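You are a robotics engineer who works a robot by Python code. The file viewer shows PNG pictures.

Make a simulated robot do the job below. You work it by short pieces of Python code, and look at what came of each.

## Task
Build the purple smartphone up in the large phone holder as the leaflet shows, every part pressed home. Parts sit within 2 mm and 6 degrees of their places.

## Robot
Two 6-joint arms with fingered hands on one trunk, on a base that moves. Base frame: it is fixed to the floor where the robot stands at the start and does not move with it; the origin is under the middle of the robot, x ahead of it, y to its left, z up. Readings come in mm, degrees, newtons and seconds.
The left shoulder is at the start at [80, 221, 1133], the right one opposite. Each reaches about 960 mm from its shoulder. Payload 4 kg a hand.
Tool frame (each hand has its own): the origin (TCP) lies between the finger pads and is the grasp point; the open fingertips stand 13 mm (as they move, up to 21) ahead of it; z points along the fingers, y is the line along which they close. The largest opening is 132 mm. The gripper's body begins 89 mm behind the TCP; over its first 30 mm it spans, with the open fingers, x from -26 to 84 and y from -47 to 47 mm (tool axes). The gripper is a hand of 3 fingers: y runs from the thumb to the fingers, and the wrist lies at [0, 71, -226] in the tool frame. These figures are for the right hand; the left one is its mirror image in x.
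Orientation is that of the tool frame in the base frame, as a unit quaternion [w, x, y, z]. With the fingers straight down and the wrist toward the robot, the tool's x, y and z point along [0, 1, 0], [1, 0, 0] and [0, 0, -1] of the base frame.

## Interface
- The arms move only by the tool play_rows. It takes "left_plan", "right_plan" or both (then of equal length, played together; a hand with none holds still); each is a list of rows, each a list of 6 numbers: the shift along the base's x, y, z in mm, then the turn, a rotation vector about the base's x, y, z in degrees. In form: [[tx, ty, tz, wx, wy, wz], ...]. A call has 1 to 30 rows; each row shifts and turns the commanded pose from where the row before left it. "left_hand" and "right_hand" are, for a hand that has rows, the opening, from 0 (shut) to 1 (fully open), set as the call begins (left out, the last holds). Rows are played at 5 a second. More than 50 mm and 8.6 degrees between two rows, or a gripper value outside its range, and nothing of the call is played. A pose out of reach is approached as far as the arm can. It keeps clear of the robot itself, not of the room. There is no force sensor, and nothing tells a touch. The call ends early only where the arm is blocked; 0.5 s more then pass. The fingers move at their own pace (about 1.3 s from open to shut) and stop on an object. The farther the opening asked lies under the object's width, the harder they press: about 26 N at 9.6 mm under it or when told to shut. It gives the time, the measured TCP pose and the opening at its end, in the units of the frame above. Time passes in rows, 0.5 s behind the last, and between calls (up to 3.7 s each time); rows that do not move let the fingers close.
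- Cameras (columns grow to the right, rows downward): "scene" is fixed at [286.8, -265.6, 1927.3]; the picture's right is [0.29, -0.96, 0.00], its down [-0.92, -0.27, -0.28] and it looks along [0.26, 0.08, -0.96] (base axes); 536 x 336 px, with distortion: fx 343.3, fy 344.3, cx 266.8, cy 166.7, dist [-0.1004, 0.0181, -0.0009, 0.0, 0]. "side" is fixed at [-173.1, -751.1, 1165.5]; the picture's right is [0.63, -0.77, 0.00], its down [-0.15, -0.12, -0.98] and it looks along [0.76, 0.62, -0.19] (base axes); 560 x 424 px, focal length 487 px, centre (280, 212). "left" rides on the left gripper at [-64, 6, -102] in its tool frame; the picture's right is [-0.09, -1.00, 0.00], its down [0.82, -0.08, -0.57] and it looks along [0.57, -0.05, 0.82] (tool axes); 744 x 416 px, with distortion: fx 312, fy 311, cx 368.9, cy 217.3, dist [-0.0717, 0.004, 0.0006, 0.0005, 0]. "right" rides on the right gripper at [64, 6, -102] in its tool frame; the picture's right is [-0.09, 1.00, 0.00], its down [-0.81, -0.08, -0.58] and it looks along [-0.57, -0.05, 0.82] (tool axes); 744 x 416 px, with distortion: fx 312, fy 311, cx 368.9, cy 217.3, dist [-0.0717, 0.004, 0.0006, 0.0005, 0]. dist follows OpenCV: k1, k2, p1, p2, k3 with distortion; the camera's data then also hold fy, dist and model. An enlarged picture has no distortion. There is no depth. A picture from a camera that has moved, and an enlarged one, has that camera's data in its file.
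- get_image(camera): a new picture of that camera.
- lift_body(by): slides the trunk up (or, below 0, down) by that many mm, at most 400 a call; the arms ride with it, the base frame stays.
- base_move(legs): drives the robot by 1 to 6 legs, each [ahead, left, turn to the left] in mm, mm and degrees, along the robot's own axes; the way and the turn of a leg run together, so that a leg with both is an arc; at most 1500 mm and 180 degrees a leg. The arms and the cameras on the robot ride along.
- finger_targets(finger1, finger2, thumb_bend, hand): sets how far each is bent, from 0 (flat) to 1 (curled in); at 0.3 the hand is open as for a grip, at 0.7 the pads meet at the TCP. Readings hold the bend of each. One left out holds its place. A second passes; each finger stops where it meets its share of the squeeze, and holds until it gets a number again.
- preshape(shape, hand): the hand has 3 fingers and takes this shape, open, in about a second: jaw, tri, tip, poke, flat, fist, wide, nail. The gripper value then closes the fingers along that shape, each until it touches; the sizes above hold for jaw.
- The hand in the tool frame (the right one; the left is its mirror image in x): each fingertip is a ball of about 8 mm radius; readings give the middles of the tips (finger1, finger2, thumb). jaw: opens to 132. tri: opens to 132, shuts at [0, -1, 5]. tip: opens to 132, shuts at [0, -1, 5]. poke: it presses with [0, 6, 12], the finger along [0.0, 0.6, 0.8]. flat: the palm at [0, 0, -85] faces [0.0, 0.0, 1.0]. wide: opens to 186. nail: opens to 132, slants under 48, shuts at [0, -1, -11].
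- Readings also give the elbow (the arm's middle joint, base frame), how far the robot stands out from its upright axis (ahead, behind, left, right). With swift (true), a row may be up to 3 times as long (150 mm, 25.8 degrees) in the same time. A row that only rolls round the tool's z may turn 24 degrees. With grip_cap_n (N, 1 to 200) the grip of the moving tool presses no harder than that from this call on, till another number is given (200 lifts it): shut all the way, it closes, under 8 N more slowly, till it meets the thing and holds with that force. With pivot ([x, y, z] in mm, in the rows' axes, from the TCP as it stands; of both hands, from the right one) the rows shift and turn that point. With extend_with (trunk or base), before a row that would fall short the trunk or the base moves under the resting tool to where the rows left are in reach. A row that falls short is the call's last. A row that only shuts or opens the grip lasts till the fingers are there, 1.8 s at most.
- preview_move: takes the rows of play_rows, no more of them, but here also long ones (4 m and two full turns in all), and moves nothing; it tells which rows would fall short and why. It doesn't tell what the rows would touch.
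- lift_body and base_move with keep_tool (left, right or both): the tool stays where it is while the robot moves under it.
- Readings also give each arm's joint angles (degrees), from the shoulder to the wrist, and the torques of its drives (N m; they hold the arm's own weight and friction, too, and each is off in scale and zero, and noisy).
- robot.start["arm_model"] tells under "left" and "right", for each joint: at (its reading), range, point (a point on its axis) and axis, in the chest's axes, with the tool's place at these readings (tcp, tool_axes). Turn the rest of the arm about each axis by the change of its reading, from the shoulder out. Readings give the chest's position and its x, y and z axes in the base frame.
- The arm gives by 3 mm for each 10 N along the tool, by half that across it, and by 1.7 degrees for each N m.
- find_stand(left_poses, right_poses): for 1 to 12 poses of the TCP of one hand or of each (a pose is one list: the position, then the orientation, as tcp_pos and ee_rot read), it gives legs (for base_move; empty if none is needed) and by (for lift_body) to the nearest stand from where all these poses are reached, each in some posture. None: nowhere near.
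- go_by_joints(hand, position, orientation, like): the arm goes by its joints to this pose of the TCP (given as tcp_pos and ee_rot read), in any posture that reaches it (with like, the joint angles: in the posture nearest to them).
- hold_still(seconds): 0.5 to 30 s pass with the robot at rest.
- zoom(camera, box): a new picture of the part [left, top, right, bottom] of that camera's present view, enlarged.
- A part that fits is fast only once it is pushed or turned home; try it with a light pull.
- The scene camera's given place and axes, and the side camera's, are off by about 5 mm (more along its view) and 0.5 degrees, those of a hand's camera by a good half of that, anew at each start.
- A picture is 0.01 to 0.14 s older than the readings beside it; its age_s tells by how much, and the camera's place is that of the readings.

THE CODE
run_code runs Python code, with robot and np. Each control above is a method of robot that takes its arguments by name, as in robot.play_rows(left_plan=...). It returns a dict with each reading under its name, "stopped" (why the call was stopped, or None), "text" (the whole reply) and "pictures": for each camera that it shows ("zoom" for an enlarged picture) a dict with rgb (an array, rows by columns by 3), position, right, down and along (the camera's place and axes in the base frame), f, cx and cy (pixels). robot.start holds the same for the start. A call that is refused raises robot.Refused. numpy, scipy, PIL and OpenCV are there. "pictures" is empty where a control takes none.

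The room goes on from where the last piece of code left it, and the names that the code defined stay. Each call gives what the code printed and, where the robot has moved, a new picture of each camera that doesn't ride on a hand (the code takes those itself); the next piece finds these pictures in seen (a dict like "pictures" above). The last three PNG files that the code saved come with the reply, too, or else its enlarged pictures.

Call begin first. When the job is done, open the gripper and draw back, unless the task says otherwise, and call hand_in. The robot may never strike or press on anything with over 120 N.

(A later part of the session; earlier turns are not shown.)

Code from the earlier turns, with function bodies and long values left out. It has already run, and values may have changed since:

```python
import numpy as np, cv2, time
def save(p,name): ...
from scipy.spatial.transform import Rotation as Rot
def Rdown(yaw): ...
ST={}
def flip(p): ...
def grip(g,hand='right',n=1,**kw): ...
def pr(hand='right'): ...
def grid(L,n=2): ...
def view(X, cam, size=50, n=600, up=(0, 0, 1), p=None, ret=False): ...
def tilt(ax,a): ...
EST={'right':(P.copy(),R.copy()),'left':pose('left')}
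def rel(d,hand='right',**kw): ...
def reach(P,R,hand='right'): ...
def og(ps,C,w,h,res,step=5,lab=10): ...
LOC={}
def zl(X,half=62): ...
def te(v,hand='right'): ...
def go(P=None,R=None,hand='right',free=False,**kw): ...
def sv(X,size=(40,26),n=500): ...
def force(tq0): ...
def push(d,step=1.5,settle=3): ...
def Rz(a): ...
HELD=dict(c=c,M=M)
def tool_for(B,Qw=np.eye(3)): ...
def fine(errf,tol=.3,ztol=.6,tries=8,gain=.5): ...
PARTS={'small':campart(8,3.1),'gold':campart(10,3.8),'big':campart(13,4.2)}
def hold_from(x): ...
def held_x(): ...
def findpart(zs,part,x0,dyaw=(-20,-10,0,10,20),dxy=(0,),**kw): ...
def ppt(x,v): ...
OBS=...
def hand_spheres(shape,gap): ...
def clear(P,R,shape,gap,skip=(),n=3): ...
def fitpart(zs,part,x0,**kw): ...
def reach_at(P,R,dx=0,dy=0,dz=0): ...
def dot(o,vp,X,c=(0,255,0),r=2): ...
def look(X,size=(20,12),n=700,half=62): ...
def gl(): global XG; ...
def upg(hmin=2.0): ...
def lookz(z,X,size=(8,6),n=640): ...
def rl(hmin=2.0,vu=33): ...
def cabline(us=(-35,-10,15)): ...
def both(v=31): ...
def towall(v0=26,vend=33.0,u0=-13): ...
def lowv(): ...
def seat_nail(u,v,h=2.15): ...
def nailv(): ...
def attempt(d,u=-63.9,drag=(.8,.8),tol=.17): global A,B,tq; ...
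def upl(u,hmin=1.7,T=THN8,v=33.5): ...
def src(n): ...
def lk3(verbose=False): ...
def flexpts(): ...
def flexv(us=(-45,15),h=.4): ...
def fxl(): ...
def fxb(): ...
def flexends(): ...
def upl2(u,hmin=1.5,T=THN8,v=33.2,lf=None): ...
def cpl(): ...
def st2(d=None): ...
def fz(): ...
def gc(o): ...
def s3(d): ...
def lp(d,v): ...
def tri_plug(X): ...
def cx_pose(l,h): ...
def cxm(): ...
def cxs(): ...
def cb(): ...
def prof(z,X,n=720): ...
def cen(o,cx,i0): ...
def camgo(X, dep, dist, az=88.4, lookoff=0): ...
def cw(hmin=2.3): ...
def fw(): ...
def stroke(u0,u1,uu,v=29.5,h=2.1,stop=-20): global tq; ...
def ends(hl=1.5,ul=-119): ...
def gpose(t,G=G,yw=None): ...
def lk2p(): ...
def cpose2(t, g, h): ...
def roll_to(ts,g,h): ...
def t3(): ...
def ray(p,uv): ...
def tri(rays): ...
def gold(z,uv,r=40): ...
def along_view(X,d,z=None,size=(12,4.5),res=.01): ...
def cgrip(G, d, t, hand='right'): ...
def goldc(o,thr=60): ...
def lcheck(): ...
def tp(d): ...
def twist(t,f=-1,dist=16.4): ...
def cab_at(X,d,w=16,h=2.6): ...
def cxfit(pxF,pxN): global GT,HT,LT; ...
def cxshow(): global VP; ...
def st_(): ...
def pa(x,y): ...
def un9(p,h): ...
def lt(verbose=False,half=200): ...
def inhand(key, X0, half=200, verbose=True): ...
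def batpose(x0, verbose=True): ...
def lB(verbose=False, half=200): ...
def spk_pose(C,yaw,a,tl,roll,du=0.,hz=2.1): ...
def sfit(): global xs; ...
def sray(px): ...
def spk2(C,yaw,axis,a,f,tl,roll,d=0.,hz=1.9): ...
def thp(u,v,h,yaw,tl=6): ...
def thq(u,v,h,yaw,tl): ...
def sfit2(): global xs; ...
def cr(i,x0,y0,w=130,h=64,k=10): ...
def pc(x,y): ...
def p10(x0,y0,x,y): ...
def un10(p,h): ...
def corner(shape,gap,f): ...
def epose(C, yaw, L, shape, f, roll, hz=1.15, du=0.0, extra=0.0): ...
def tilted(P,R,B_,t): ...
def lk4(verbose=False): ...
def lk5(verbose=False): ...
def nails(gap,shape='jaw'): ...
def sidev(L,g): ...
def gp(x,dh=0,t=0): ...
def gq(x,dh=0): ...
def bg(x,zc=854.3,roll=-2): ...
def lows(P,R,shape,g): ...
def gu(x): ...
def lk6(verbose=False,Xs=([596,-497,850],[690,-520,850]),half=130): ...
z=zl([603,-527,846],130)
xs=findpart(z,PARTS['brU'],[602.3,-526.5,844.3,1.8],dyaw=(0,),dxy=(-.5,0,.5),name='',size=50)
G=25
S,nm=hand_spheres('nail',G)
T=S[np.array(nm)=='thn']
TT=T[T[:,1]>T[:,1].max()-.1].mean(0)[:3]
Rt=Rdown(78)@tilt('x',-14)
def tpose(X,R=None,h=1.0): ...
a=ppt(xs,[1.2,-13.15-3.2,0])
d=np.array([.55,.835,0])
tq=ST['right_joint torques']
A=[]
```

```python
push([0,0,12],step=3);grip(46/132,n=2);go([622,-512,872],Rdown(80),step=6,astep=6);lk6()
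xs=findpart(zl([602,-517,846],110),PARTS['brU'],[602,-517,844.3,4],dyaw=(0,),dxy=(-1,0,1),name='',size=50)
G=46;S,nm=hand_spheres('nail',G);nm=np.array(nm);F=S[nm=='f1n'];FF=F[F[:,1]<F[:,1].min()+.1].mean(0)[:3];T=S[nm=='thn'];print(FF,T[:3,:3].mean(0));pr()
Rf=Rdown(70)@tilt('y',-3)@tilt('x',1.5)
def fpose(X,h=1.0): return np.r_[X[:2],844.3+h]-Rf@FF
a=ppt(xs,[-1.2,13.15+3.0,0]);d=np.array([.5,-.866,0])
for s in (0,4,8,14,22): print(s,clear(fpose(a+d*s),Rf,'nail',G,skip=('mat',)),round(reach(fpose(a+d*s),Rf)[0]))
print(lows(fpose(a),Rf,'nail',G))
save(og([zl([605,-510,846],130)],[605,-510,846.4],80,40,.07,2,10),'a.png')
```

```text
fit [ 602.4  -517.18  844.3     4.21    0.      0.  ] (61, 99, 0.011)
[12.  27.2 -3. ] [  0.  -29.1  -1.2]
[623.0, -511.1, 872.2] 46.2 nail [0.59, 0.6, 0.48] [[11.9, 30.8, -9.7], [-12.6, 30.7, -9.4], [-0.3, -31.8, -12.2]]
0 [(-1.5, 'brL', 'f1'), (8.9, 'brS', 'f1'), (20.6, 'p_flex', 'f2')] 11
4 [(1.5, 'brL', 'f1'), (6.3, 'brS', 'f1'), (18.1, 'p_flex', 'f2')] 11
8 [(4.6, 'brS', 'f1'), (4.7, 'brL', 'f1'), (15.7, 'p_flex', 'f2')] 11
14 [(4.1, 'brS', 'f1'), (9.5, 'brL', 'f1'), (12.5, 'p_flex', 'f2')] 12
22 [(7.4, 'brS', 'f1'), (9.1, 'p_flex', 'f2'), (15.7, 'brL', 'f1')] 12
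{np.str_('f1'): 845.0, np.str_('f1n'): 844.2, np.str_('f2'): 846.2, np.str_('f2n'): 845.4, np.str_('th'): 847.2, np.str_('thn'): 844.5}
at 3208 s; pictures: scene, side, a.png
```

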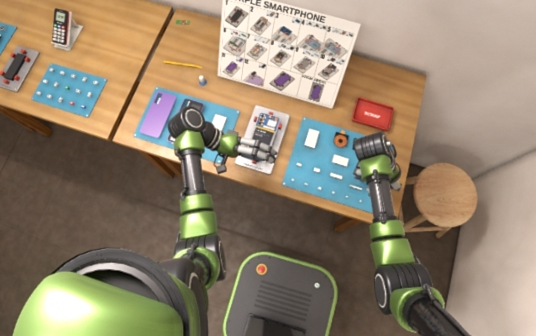

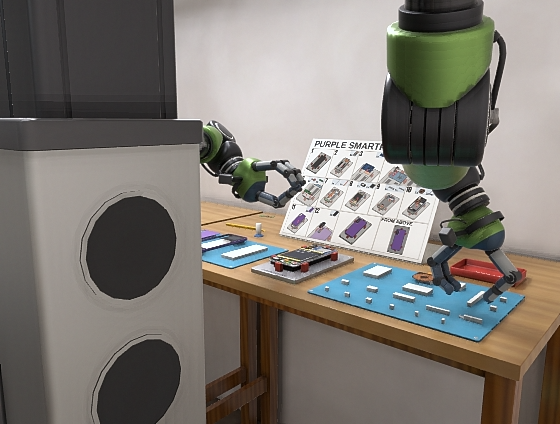

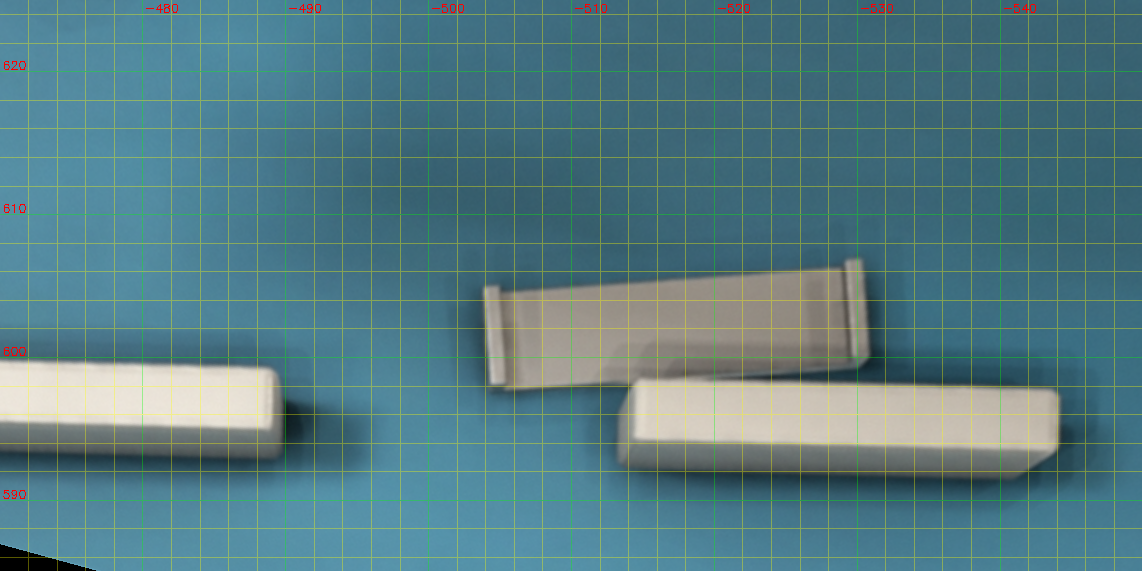

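```python
OBS['brS']=(594.44,-527.58,4.3,27.9,-1.6,852.25);print({k:OBS[k] for k in ('p_front','p_ear','p_mot','p_spk','p_flex','p_cx1','p_cx2') if k in OBS})
near={k:v for k,v in OBS.items() if v[1]<-380 and k!='mat'}
def clr(C,r):
    best=(99,None)
    for k,(cx,cy,lx,ly,a,top) in near.items():
        d=(C-[cx,cy,0])@Rz(a);q=np.c_[np.abs(d[:,0])-lx/2,np.abs(d[:,1])-ly/2,d[:,2]-top]
        m=(np.linalg.norm(np.maximum(q,0),axis=1)+np.minimum(q.max(1),0)-r).min()
        if m<best[0]: best=(m,k)
    return best
G=40;S,nm=hand_spheres('nail',G);nm=np.array(nm);res=[]
for key in ('f1n','f2n'):
    N=S[nm==key];c=N[:,:3].mean(0);c[1]=N[:,1].min()+3.2
    for yaw in range(120,196,7):
        for roll in (0,8,16,22,28):
            for pit in (0,3):
                R=Rdown(yaw)@tilt('y',roll*(-1 if key=='f1n' else 1))@tilt('x',-pit)
                ell=c+np.array([[4.4*np.cos(t),3.8*np.sin(t),0] for t in np.linspace(0,6.28,36)]);E=ell@R.T;C=S[:,:3]@R.T
                z0=844.3-(E[:,2].min()-.7);other=(C[:,2]-S[:,3])[nm!=key].min()+z0-844.3
                if other<.2: continue
                low=E[E[:,2]+z0<844.3+1.2];lead=low[np.argmax(low[:,0])]
                P0=np.array([597-lead[0],-505.5-lead[1],z0]);s=-1
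                while s<16 and clr(P0+[s,0,0]+C,S[:,3])[0]>.5: s+=1
                if s>2: res.append((s,key,yaw,roll,pit,round(other,1),round(reach(P0,R)[0])))
print(sorted(res,reverse=True)[:14])
```

```text
{'p_front': (557, -492.5, 4.6, 4.6, 0, 852.3), 'p_ear': (561.5, -312.6, 4, 10, 0, 852.3), 'p_mot': (562.5, -268.5, 5.5, 7, 0, 852.3), 'p_spk': (618.5, -275, 7, 15, 0, 852.3), 'p_flex': (np.float64(692.1574810370281), np.float64(-502.30631175900464), np.float64(74.33371292970695), np.float64(6.849254080143494), -1.6, 852.3), 'p_cx1': (np.float64(718.1262661451457), np.float64(-540.8064131027046), np.float64(5.5805661448168795), 11.2, -1.6, 852.3), 'p_cx2': (np.float64(663.9383837814096), np.float64(-539.2736903944178), np.float64(5.7003674317886), np.float64(11.319884160124023), -1.6, 852.3)}
[(16, 'f2n', 176, 28, 3, np.float64(1.2), 29), (16, 'f2n', 176, 28, 0, np.float64(1.2), 30), (16, 'f2n', 148, 22, 0, np.float64(1.1), 40), (16, 'f1n', 155, 28, 3, np.float64(1.2), 28), (16, 'f1n', 155, 28, 0, np.float64(1.2), 33), (16, 'f1n', 155, 22, 0, np.float64(1.1), 39), (16, 'f1n', 155, 16, 0, np.float64(0.9), 43), (16, 'f1n', 148, 28, 3, np.float64(1.2), 43), (16, 'f1n', 148, 28, 0, np.float64(1.2), 49), (16, 'f1n', 148, 22, 0, np.float64(1.1), 52), (16, 'f1n', 148, 16, 0, np.float64(0.9), 54), (14, 'f2n', 169, 28, 0, np.float64(1.2), 36), (14, 'f2n', 155, 28, 0, np.float64(1.2), 41), (14, 'f2n', 155, 22, 0, np.float64(1.1), 45)]
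at 3208 s; pictures: none, as the robot has not moved
```

```python
def side_pose(key,yaw,roll,X,dirn,G=40,pit=0):
    S,nm=hand_spheres('nail',G);nm=np.array(nm);N=S[nm==key];c=N[:,:3].mean(0);c[1]=N[:,1].min()+3.2 if key!='thn' else N[:,1].max()-3.2
    R=Rdown(yaw)@tilt('y',roll*(-1 if key=='f1n' else 1))@tilt('x',-pit)
    ell=c+np.array([[4.4*np.cos(t),3.8*np.sin(t),0] for t in np.linspace(0,6.28,36)]);E=ell@R.T;z0=844.3-(E[:,2].min()-.7)
    low=E[E[:,2]+z0<844.3+1.2];lead=low[np.argmax(low[:,:2]@np.array(dirn)[:2])];return np.array([X[0]-lead[0],X[1]-lead[1],z0]),R
Pp,Rp=side_pose('f1n',152,19,[596.0,-505.3],[1,0,0]);print([clear(Pp+[s,0,0],Rp,'nail',40,skip=('mat',),n=2) for s in (0,5,10,15)],lows(Pp,Rp,'nail',40))
grip(40/132,n=1);rel([0,0,15],step=8);go(Pp+[0,0,25],Rp,step=8,astep=8);lk6(True);go(Pp+[0,0,11],Rp,step=5)
fine(lambda:(lk6() and Pp+[0,0,10]-EST['right'][0]),tol=.4,ztol=.8,gain=.7,tries=4)
go(Pp+[0,0,2.5],Rp,step=2.5);tq=ST['right_joint torques'];fine(lambda:(lk6() and Pp+[0,0,0]-EST['right'][0]),tol=.5,ztol=.3,gain=.7,tries=5);print(force(tq))
save(flip(LOC['p']),'c.png');save(og([zl([602,-510,846],130)],[602,-510,846.4],70,40,.07,2,10),'a.png');save(sv([596,-507,849],(70,24),1300),'b.png')
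```

```text
[[(2.7, 'brL', 'f2'), (2.7, 'brS', 'f1')], [(2.8, 'brS', 'f1'), (4.0, 'brL', 'f1')], [(3.4, 'brL', 'f1'), (4.5, 'brS', 'f1')], [(3.1, 'brL', 'f1'), (5.5, 'p_cx2', 'th')]] {np.str_('f1'): 845.3, np.str_('f1n'): 843.8, np.str_('f2'): 853.1, np.str_('f2n'): 851.6, np.str_('th'): 849.2, np.str_('thn'): 846.0}
loc_edges [ 0.53  0.27  0.14 -0.01 -0.   -0.02] (117, 228, 0.05)
  e [-0.04  1.03 -1.16];  e [ 0.22 -0.18 -0.23]; ok
  e [ 1.21  0.02 -3.84];  e [ 0.22  0.44 -0.85];  e [ 0.33  0.02 -1.18];  e [ 0.25 -0.07 -0.84];  e [ 0.21 -0.15 -0.65];
3.4604662159840434
at 3221 s; pictures: scene, side, c.png, a.png, b.png
```

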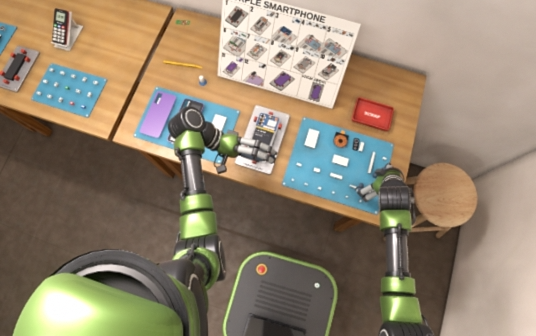

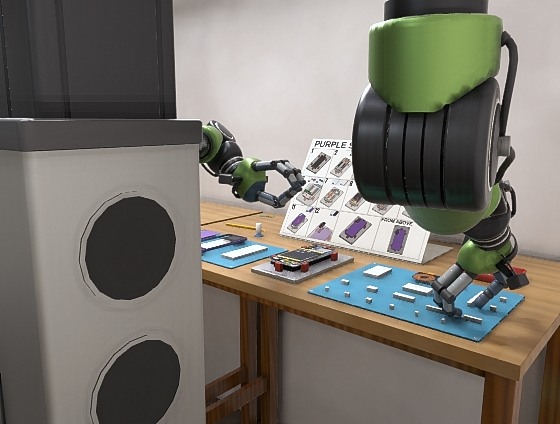

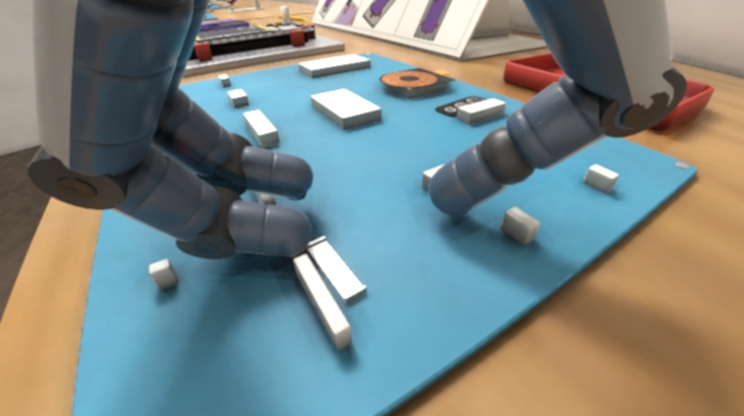

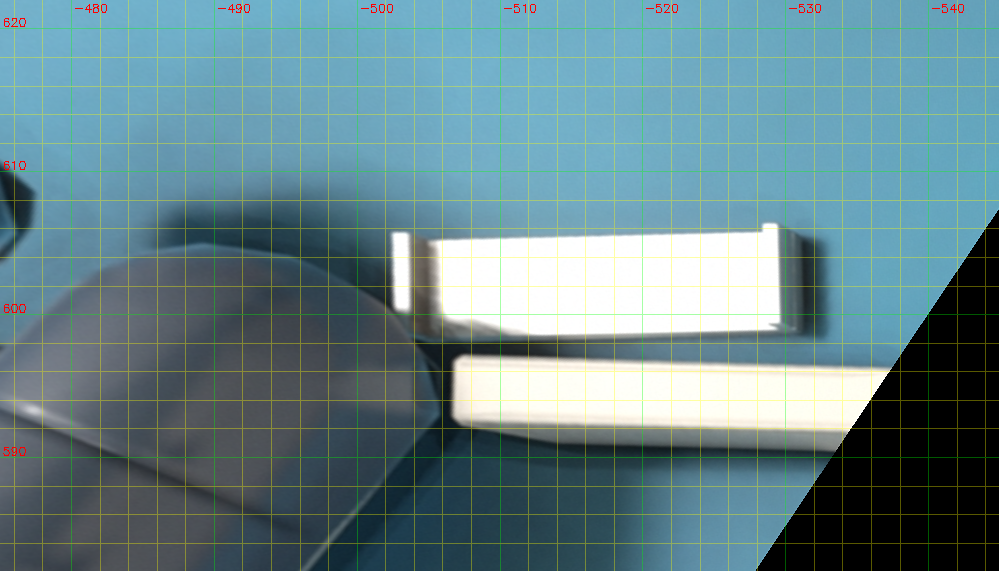

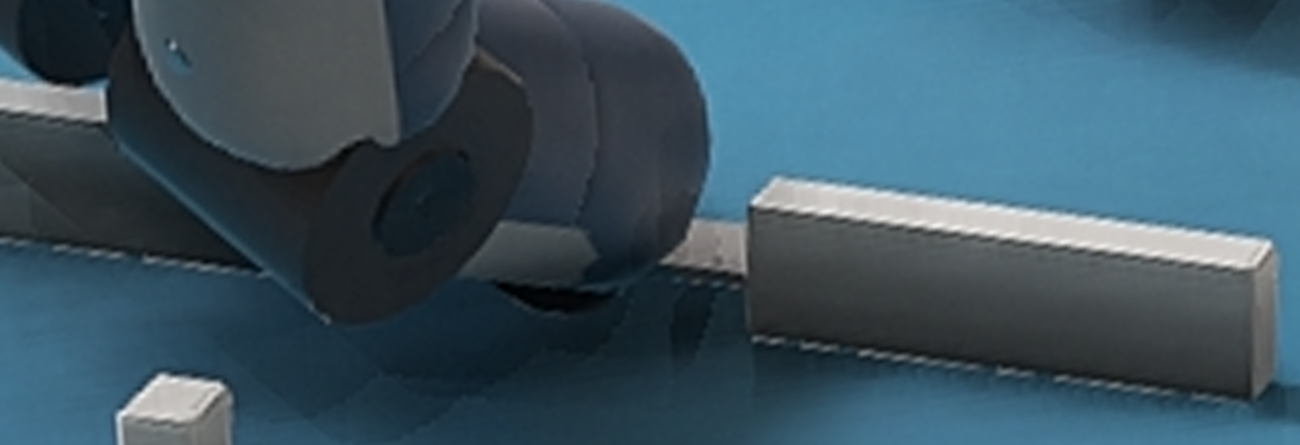

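```python
push([0,0,.9],step=.5);A=[]
for d_ in ([5,-.3,0],[5,-1.5,0],[5,-2,0]):
    push(d_,step=1.2);lk6();print((EST['right'][0]-Pp).round(1),round(force(tq),1));A.append(og([zl([608,-514,846],120)],[608,-514,846.4],50,36,.11,2,10))
save(grid(A,3),'a.png');save(sv([600,-510,849],(70,24),1300),'b.png')
```

```text
[ 6.9  1.2 -0.1] 1.3
[10.9 -1.2 -0.3] 0.5
[16.5 -3.5 -0.2] -0.5
at 3228 s; pictures: scene, side, a.png, b.png
```

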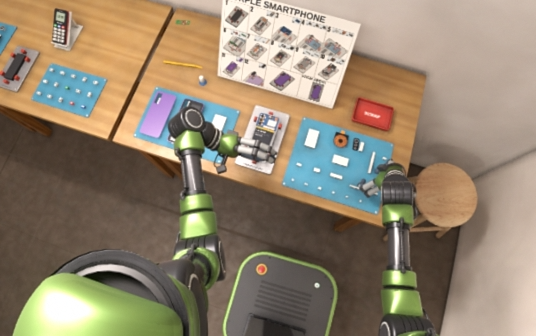

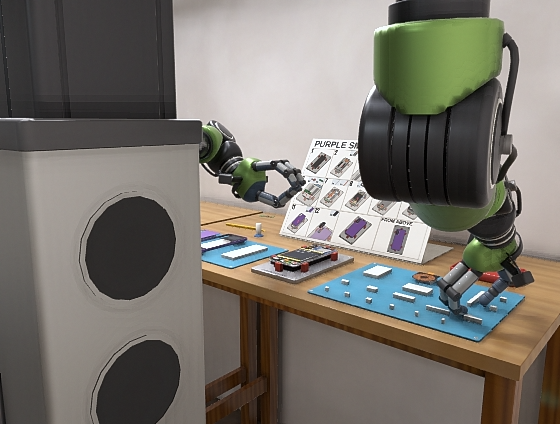

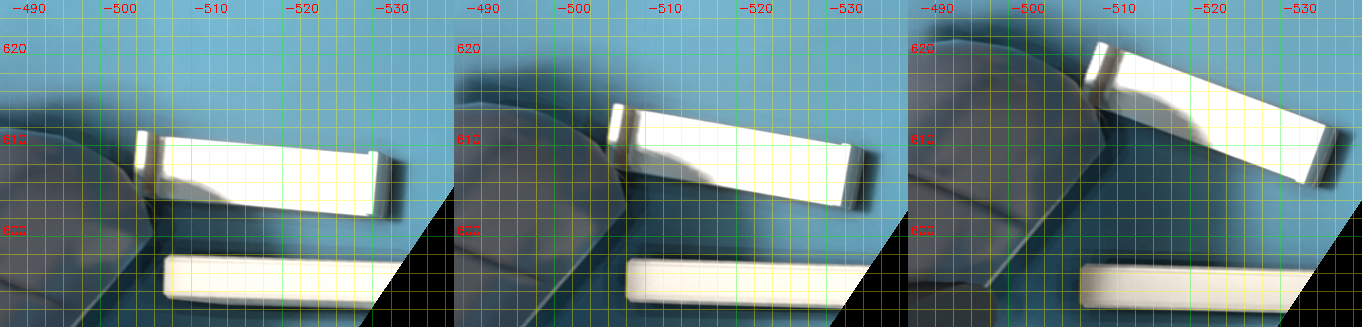

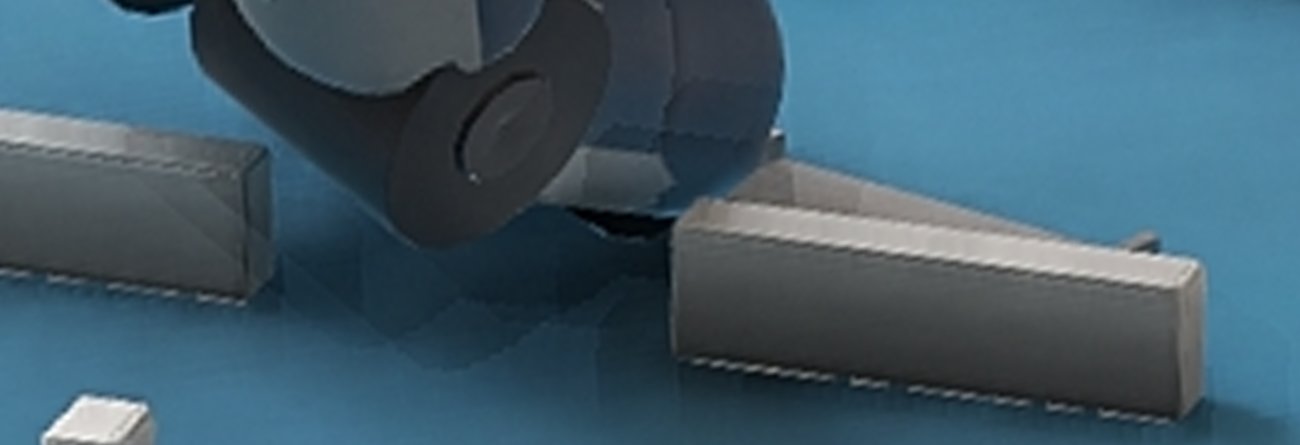

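```python
push([-1,.5,1.5],step=1,settle=0);push([0,0,16],step=4);grip(25/132,n=1);go([620,-515,880],Rdown(110),step=8,astep=8);go([615,-520,872],Rdown(75),step=8,astep=8);lk6()
xs=findpart(zl([612,-521,846],110),PARTS['brU'],[612.5,-521.5,844.3,-20],dyaw=(-4,0,4),dxy=(-1.5,0,1.5),name='a.png',size=56)
G=25;Rt=Rdown(80)@tilt('x',-10)
a=ppt(xs,[0,-13.15-3.5,0]);print(clear(tpose(a),Rt,'nail',G,skip=('mat',)),lows(tpose(a),Rt,'nail',G),[clear(tpose(a+Rz(xs[3])@[0,s,0]),Rt,'nail',G,skip=('mat',),n=1) for s in (15,30,45)])
```

```text
fit [ 613.46 -522.29  844.3   -20.46    0.     -0.  ] (67, 99, 0.021)
[(2.4, 'brS', 'th'), (5.5, 'brL', 'f1n'), (22.5, 'p_flex', 'f2')] {np.str_('f1'): 853.6, np.str_('f1n'): 852.3, np.str_('f2'): 853.6, np.str_('f2n'): 852.3, np.str_('th'): 846.3, np.str_('thn'): 844.3} [[(4.9, 'brL', 'f1n')], [(9.3, 'brL', 'f1')], [(13.5, 'brL', 'f1')]]
at 3235 s; pictures: scene, side, a.png
```

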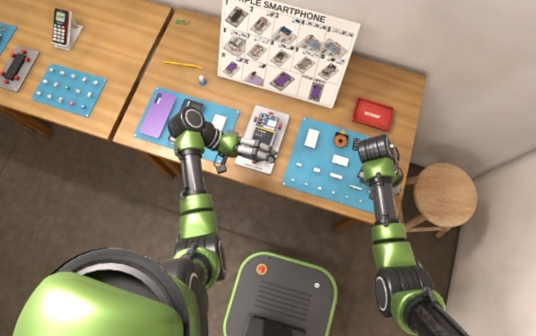

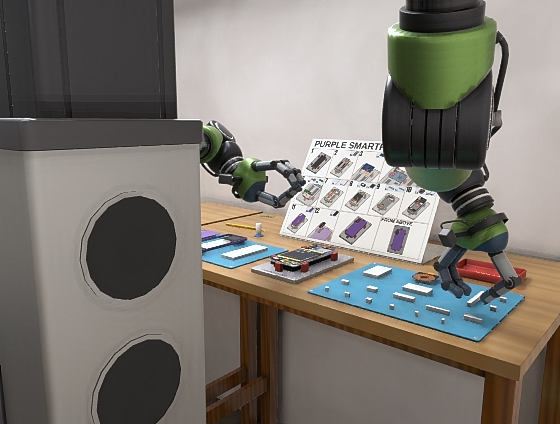

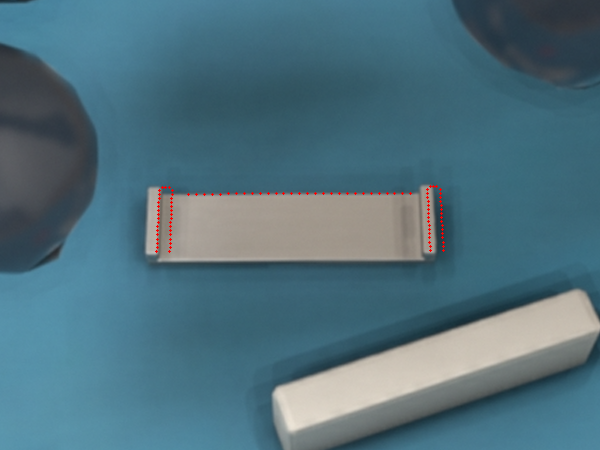

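```python
xs=fitpart(zl([613,-521,846],110),PARTS['brU'],[613.8,-521.4,844.3,-20.4,0,0],rngs=(.5,.3))
a=ppt(xs,[0,-13.15-3.5,0]);go(tpose(a,h=12),Rt,step=6,astep=5);fine(lambda:(lk6() and tpose(a,h=9)-EST['right'][0]),tol=.4,ztol=.8,gain=.7,tries=3)
go(tpose(a,h=4.5),Rt,step=2.5);push([0,0,-1],step=.5);tq=ST['right_joint torques'];L=[]
for k in range(8):
    push([0,0,-.6],step=.6);lk6();f=force(tq);L.append((round(te(TT)[2]-845.3,2),round(f,1)))
    if f>3.5 or L[-1][0]<-2: break
print([(float(a_),float(b_)) for a_,b_ in L])
save(sv(te(TT)+[0,5,3],(50,20),1200),'b.png');save(look(xs[:3]+[0,-5,1],(56,36),800),'a.png')
```

```text
fit [ 613.87 -521.28  844.3   -20.39    0.     -0.  ] (58, 99, 0.034)
  e [-0.75 -0.24 -2.51];  e [ 0.39 -0.34 -0.07]; ok
[(2.36, -1.0), (1.81, -1.2), (0.82, -1.6), (0.79, -1.7), (-0.32, -1.9), (-0.93, -1.6), (-1.11, -1.3), (-0.89, 0.7)]
at 3247 s; pictures: scene, side, b.png, a.png
```

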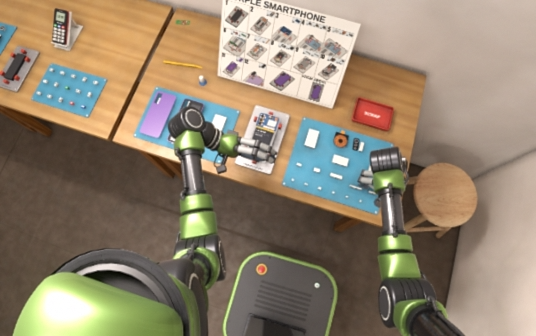

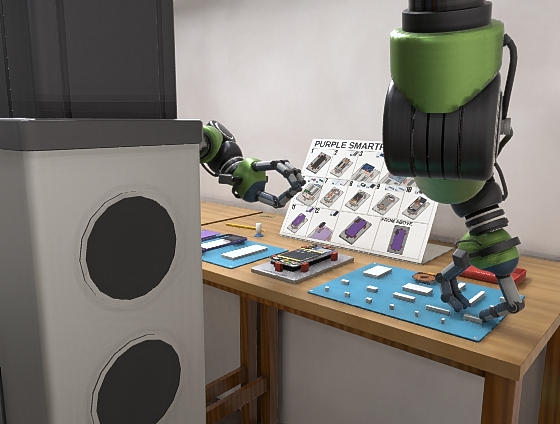

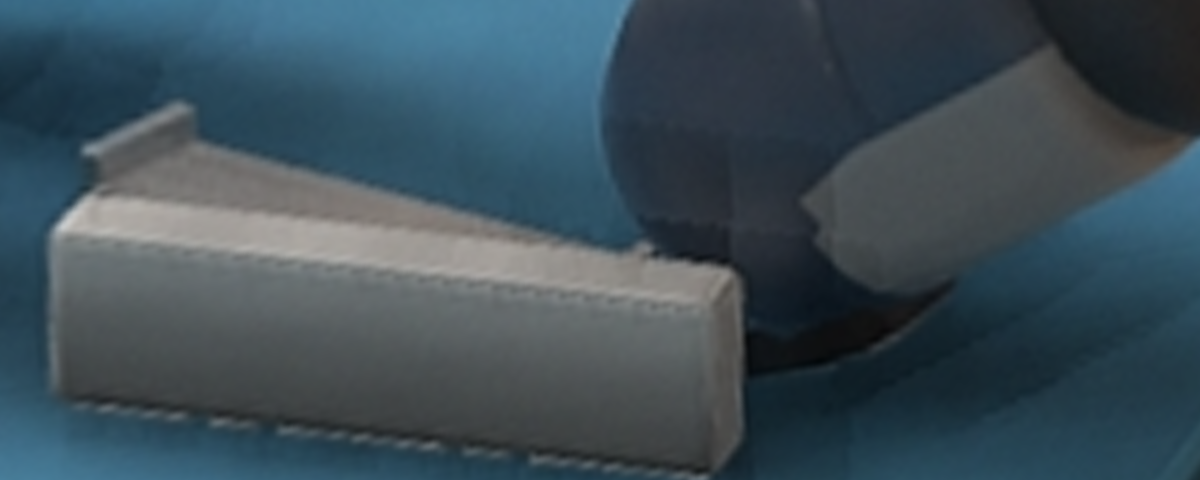

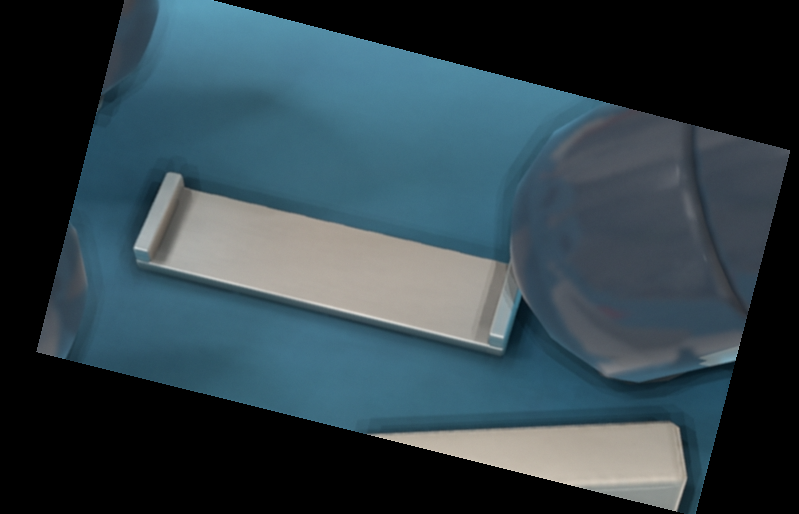

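```python
push([0,0,.6],step=.6)
def fitU(x,name=''):
    global xs
    zz=zl(np.r_[x[:2],846],110);import io,contextlib
    with contextlib.redirect_stdout(io.StringIO()): y=findpart(zz,PARTS['brU'],x,dyaw=(-6,0,6),dxy=(-1.2,0,1.2),name=name,size=56)
    xs=y;return y
A=[]
for k in range(5):
    e=Rz(xs[3]).T@(te(TT)-xs[:3]);tgt=np.array([630,-478,0]);want=np.degrees(np.arctan2(*(tgt-xs[:3])[[1,0]]))-90
    off=np.clip((want-xs[3])*.06,-1.5,1.5) if k<4 else 0
    step=8.0;dv=Rz(xs[3])@[off-e[0],step,0];dv[2]=np.clip(845.3-.75-te(TT)[2],-.4,.4)
    push(list(dv),step=1.6);lk6();g_=te(TT);x0=xs.copy();x0[:2]=(xs[:3]+Rz(xs[3])@[0,(Rz(xs[3]).T@(g_-xs[:3]))[1]+14.2,0])[:2]
    fitU(x0);print(xs[[0,1,3]],(Rz(xs[3]).T@(g_-xs[:3])).round(1));A.append(cv2.resize(LOC['fitimg'],None,fx=.7,fy=.7))
    if np.linalg.norm((tgt-xs[:3])[:2])<7: break
save(grid(A,3),'a.png')
```

```text
[ 615.31 -516.97  -20.54] [ -0.1 -13.6   0. ]
[ 618.18 -509.64  -19.93] [ -0.2 -13.6  -0.2]
[ 620.97 -502.15  -19.42] [ -0.1 -13.9   0.3]
[ 623.37 -494.09  -19.5 ] [ -0.1 -14.4   0.2]
[ 625.99 -485.87  -19.16] [ -0.1 -14.3   0.1]
Traceback (most recent call last):
  File "code578", line 15, in <module>
    save(grid(A,3),'a.png')
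         ~~~~^^^^^
  File "code26", line 14, in grid
    return np.vstack([np.hstack(L[i:i+n]) for i in range(0,len(L),n)])
           ~~~~~~~~~^^^^^^^^^^^^^^^^^^^^^^^^^^^^^^^^^^^^^^^^^^^^^^^^^^
ValueError: all the input array dimensions except for the concatenation axis must match exactly, but along dimension 1, the array at index 0 has size 1260 and the array at index 1 has size 840
at 3257 s; pictures: scene, side, 9109_zoom.png, 9110_zoom.png, 9111_zoom.png
```

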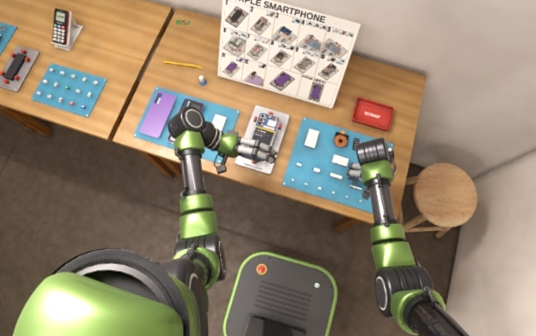

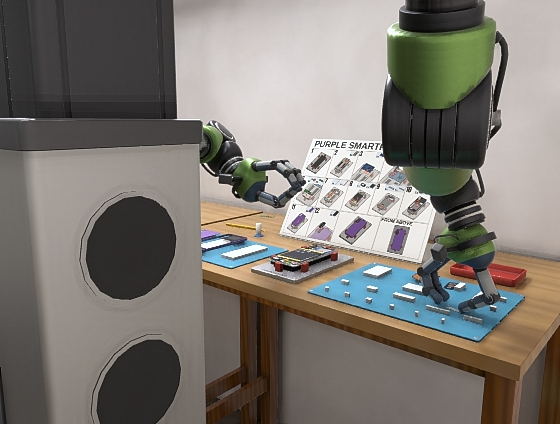

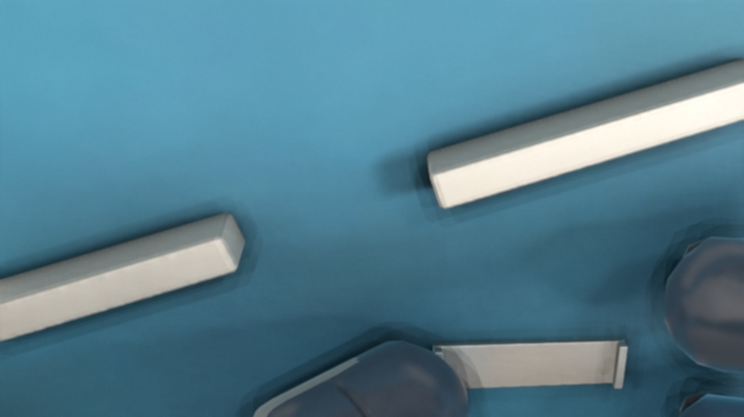

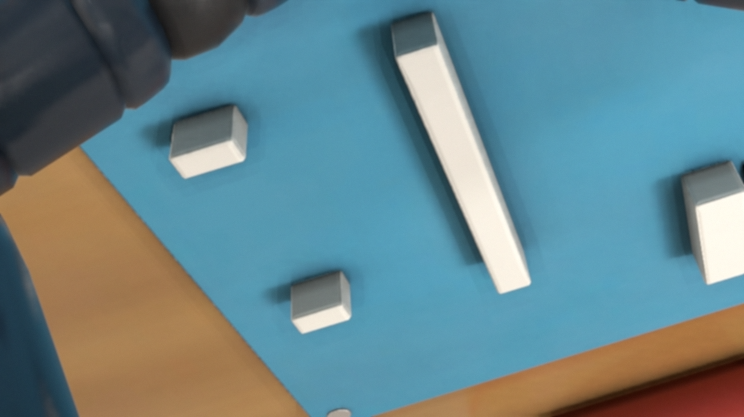

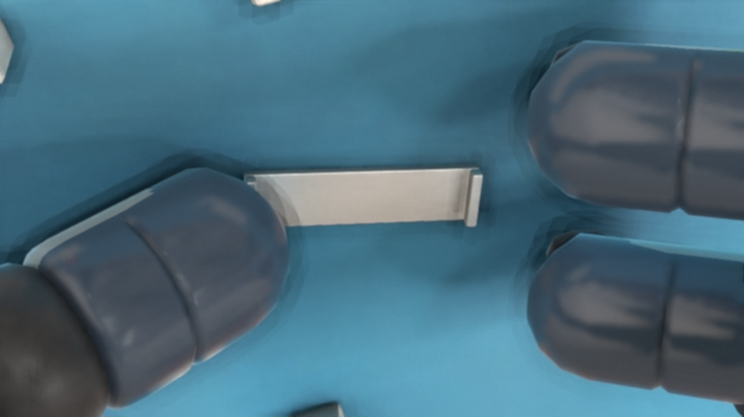

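```python
def gn(x,f=-1,roll=2.5,ex=7.,pit=2.3,du=0,hz=1.0,L=26.3):
    P,R,g=epose(x[:3],x[3],L,'nail',f,roll,hz,du,-ex*f);c=ppt(x,[0,L/2+1,hz]);Q=Rot.from_rotvec(Rz(x[3])@[pit,0,0],degrees=True).as_matrix()
    return c+Q@(P-c),Q@R,g
for f in (-1,1):
    P,R,g=gn(xs,f);print(f,clear(P,R,'nail',g+6,skip=('mat',)),clear(P,R,'nail',g,skip=('mat',),n=1),lows(P,R,'nail',g+6),np.degrees(np.arctan2(R[1,1],R[0,1])).round(),round(reach(P,R)[0]))
P,R,g=gn(xs);Q=Rz(88.4-xs[3]);P2=np.array([600,-470,852.5])+Q@(P-xs[:3]);print(round(reach(P2,Q@R)[0]),[round(reach_at(P2,Q@R,0,dy,0)[0]) for dy in (-60,-120)])
P,R,g=gn(xs,1);P2=np.array([600,-470,852.5])+Q@(P-xs[:3]);print(round(reach(P2,Q@R)[0]))
save(A[-1],'a.png')
```

```text
-1 [(2.9, 'brL', 'f1'), (11.6, 'p_gb', 'f1'), (15.2, 'brS', 'th')] [(2.9, 'brL', 'f1')] {np.str_('f1'): 845.8, np.str_('f1n'): 845.0, np.str_('f2'): 844.8, np.str_('f2n'): 844.0, np.str_('th'): 846.0, np.str_('thn'): 843.3} 88.0 17
1 [(10.5, 'brS', 'th'), (11.0, 'p_flex', 'f2'), (14.1, 'p_mb', 'f1')] [(8.9, 'p_flex', 'f2')] {np.str_('f1'): 844.8, np.str_('f1n'): 844.0, np.str_('f2'): 845.8, np.str_('f2n'): 845.0, np.str_('th'): 846.0, np.str_('thn'): 843.3} 54.0 7
-5 [9, 20]
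47
at 3257 s; pictures: a.png
```

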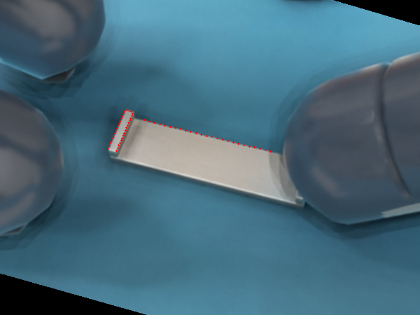

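```python
push(list(Rz(xs[3])@[0,-1.5,0]+[0,0,1.5]),step=1,settle=0);push([0,0,10],step=4);grip(24/132,n=2,grip_cap_n=4)
Pp,Rp,g0=gn(xs,1);go(Pp+[0,0,12],Rp,step=5,astep=6);lk6(True);fitU(xs);print(xs);Pp,Rp,g0=gn(xs,1)
go(Pp+[0,0,4],Rp,step=3);fine(lambda:(lk6() and Pp+[0,0,2.2]-EST['right'][0]),tol=.35,ztol=.6,gain=.7,tries=5)
def seat_down(Pp,locf,n=8,thr=2.2,lim=-1.5):
    push([0,0,-.5],step=.5);tq=ST['right_joint torques'];L=[];fm_=0
    for k in range(n):
        locf();e=Pp-EST['right'][0];push(list(np.clip(e[:2]*.5,-.3,.3))+[-.55],step=.7);locf();f=force(tq);fm_=min(fm_,f);dz=EST['right'][0][2]-Pp[2];L.append((round(float(dz),2),round(float(f),1)))
        if (f-fm_>thr and dz<1.2) or dz<lim: break
    print(L,(EST['right'][0]-Pp).round(2))
seat_down(Pp,lk6);pr();fitU(xs,'a.png');print(xs)
vp=view(xs[:3]+[0,0,3],'side',(60,22),1400,ret=True);o=vp['rgb'].copy();dot(o,vp,nails(24,'nail'),(0,255,0));dot(o,vp,[ppt(xs,[a,b,2.1]) for a in (-3.5,3.5) for b in (-13.15,13.15)],(255,0,0));save(o,'b.png')
```

```text
loc_edges [ 0.17  0.53 -0.41  0.    0.02  0.02] (195, 315, 0.039)
[ 625.79 -486.15  844.3   -19.14    0.     -0.  ]
  e [ 0.12  1.27 -2.01];  e [ 0.08 -0.16 -0.86];  e [-0.32  0.21 -0.02]; ok
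[(1.71, 0.7), (0.79, 0.6), (0.28, 0.5), (-0.06, 0.4), (-0.09, 2.5)] [-0.31  0.01 -0.09]
[631.5, -489.9, 843.4] 23.7 nail [0.68, 0.68, 0.48] [[11.6, 20.4, -10.7], [-11.9, 19.6, -10.2], [0.2, -21.2, -11.7]]
[ 625.74 -486.26  844.3   -19.06    0.     -0.  ]
at 3271 s; pictures: scene, side, a.png, b.png
```

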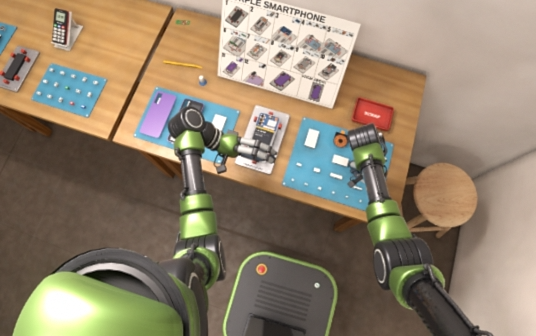

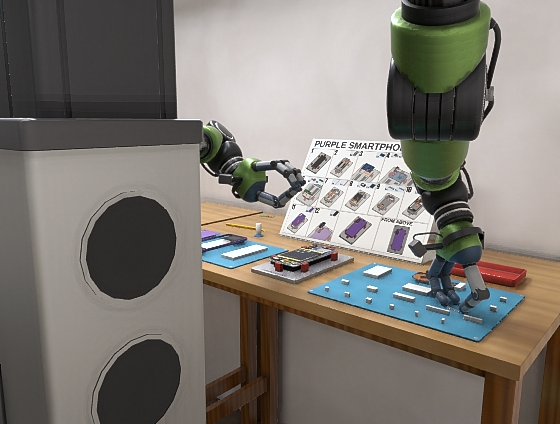

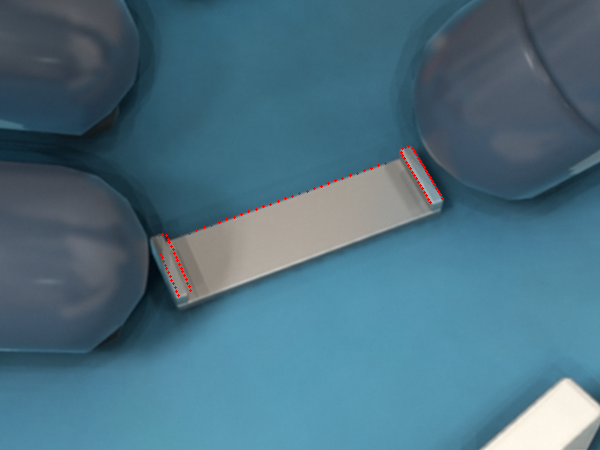

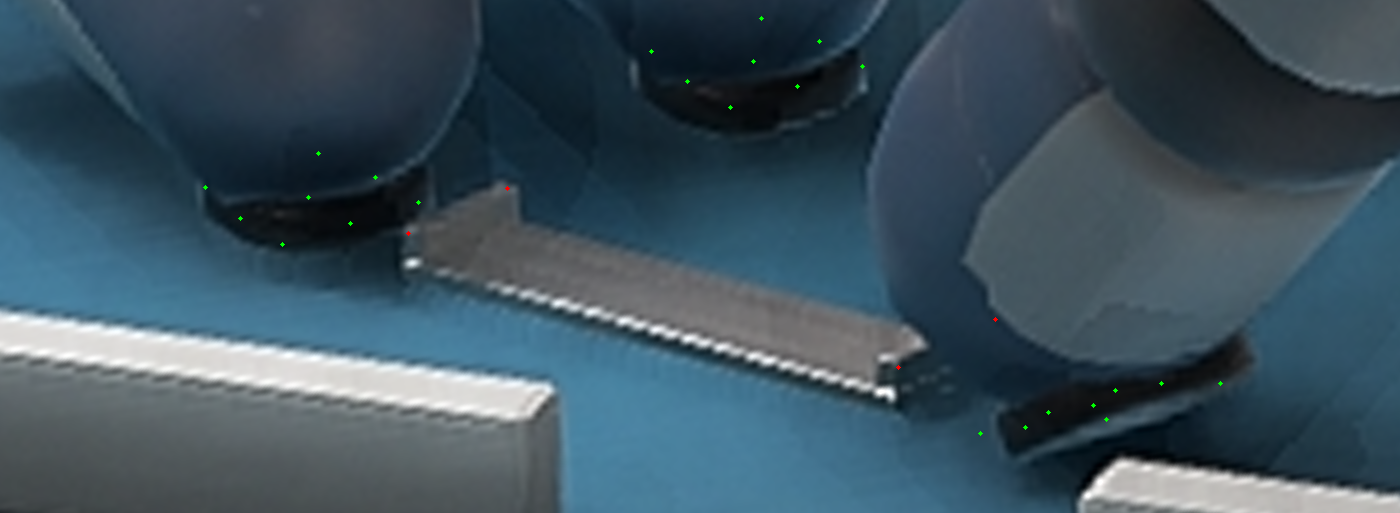

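```python
push([0,0,.15],step=.3);grip(0.0,grip_cap_n=4,n=1);grip(0.,n=3);pr();lk6();B=[sv(xs[:3]+[0,0,3],(60,20),1300)];A=[look(xs[:3]+[0,0,1],(56,36),700)]
print(ST['right_opening'] if 'right_opening' in ST else [k for k in ST if 'right' in k])
save(grid(A,1),'a.png');save(np.vstack(B),'b.png')
```

```text
[631.5, -489.5, 843.2] 12.3 nail [0.7, 0.75, 0.51] [[12.3, 17.4, -9.4], [-11.7, 5.8, -11.9], [0.3, -17.9, -12.0]]
['right_tcp_pos', 'right_ee_rot', 'right_finger_gap', 'right_shape', 'right_bend', 'right_fingertips', 'right_joint angles', 'right_joint torques', 'right_elbow', "right joints allow a turn about the tool's z of", 'right hand out of reach, approached as far as the arm can']
at 3274 s; pictures: scene, side, a.png, b.png
```

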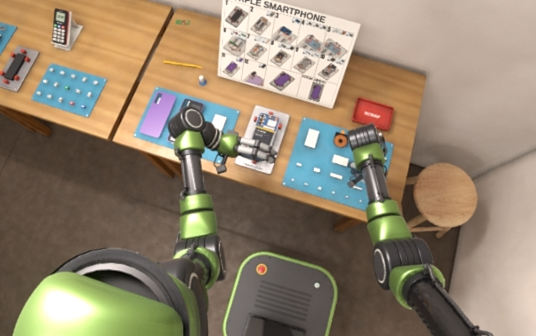

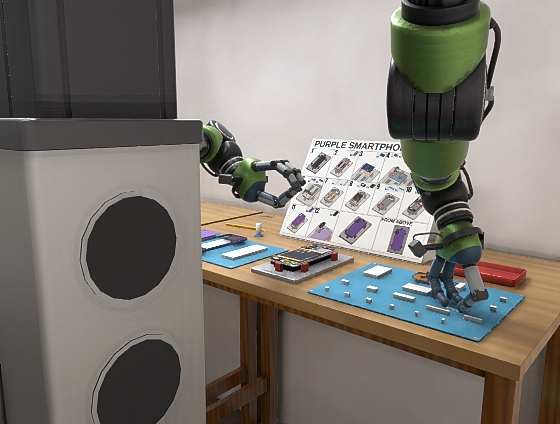

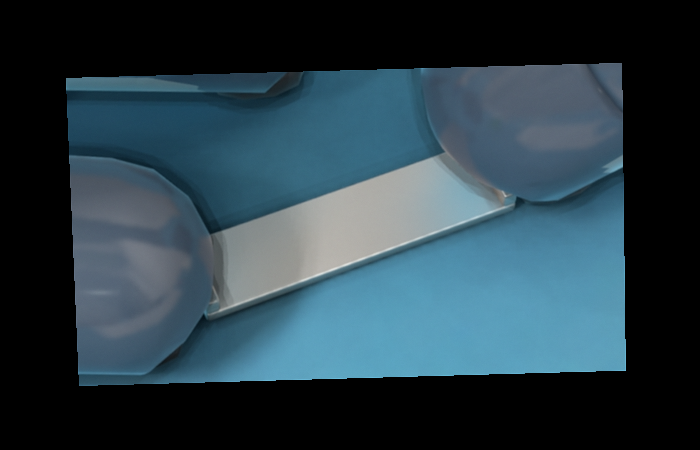

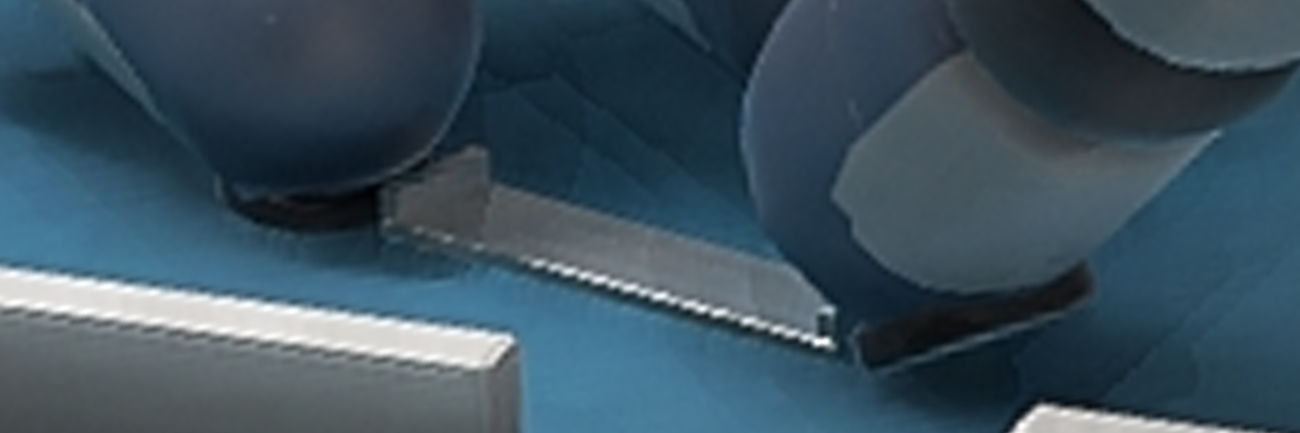

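```python
PARTS['brE']=dict(h=2.1,boxes=[(0,0,6.95,16,.7,.7,.5,'f'),(0,0,6.95,16,.0,.0,.5,'n')],circles=[])
xg=xs.copy();xg[:2]+=(Rz(xs[3])@[0,.4,0])[:2];hold_from(xg)
push([0,0,4],step=1);pr();A=[look(te(HELD['c'])+[0,0,1],(56,36),650)]
push([0,0,12],step=4,settle=0)
Bt=np.array([600.2,-470,852.45]);Pt,Rt_=tool_for(Bt,Rz(88.4));print(clear(Pt,Rt_,'nail',19,skip=('mat',)),round(reach(Pt,Rt_)[0]))
go(Pt+[0,0,14],Rt_,step=5,astep=7);pr();lk6(True);go(Pt+[0,0,5],Rt_,step=3);lk6(True);print(held_x())
A.append(look(te(HELD['c'])+[0,0,1],(56,36),650));save(grid(A),'a.png');save(sv(Bt+[0,0,3],(70,26),1300),'b.png')
x=held_x();save(og([zl(x[:3],100)],[600,-470,x[2]+.7],40,50,.06,2,10),'c.png')
```

```text
in tool [ 5.66 -0.85 -2.01]
[632.3, -489.0, 845.1] 12.3 nail [0.7, 0.75, 0.51] [[12.3, 17.4, -9.4], [-11.7, 6.7, -12.4], [0.3, -17.9, -12.0]]
[(2.4, 'brL', 'f2n'), (9.6, 'p_small', 'f2'), (19.8, 'p_front', 'f1')] 47
[602.4, -465.3, 864.7] 12.2 nail [0.7, 0.75, 0.51] [[11.1, 16.9, -11.0], [-11.7, 6.7, -12.4], [0.3, -16.9, -10.9]]
loc_edges [ 0.89 -0.7  -0.35 -0.   -0.01  0.01] (130, 314, 0.051)
loc_edges [-1.57  0.03 -0.25 -0.   -0.    0.  ] (114, 312, 0.041)
[ 598.66 -469.97  857.19   88.69   -0.11    0.29]
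at 3282 s; pictures: scene, side, a.png, b.png, c.png
```

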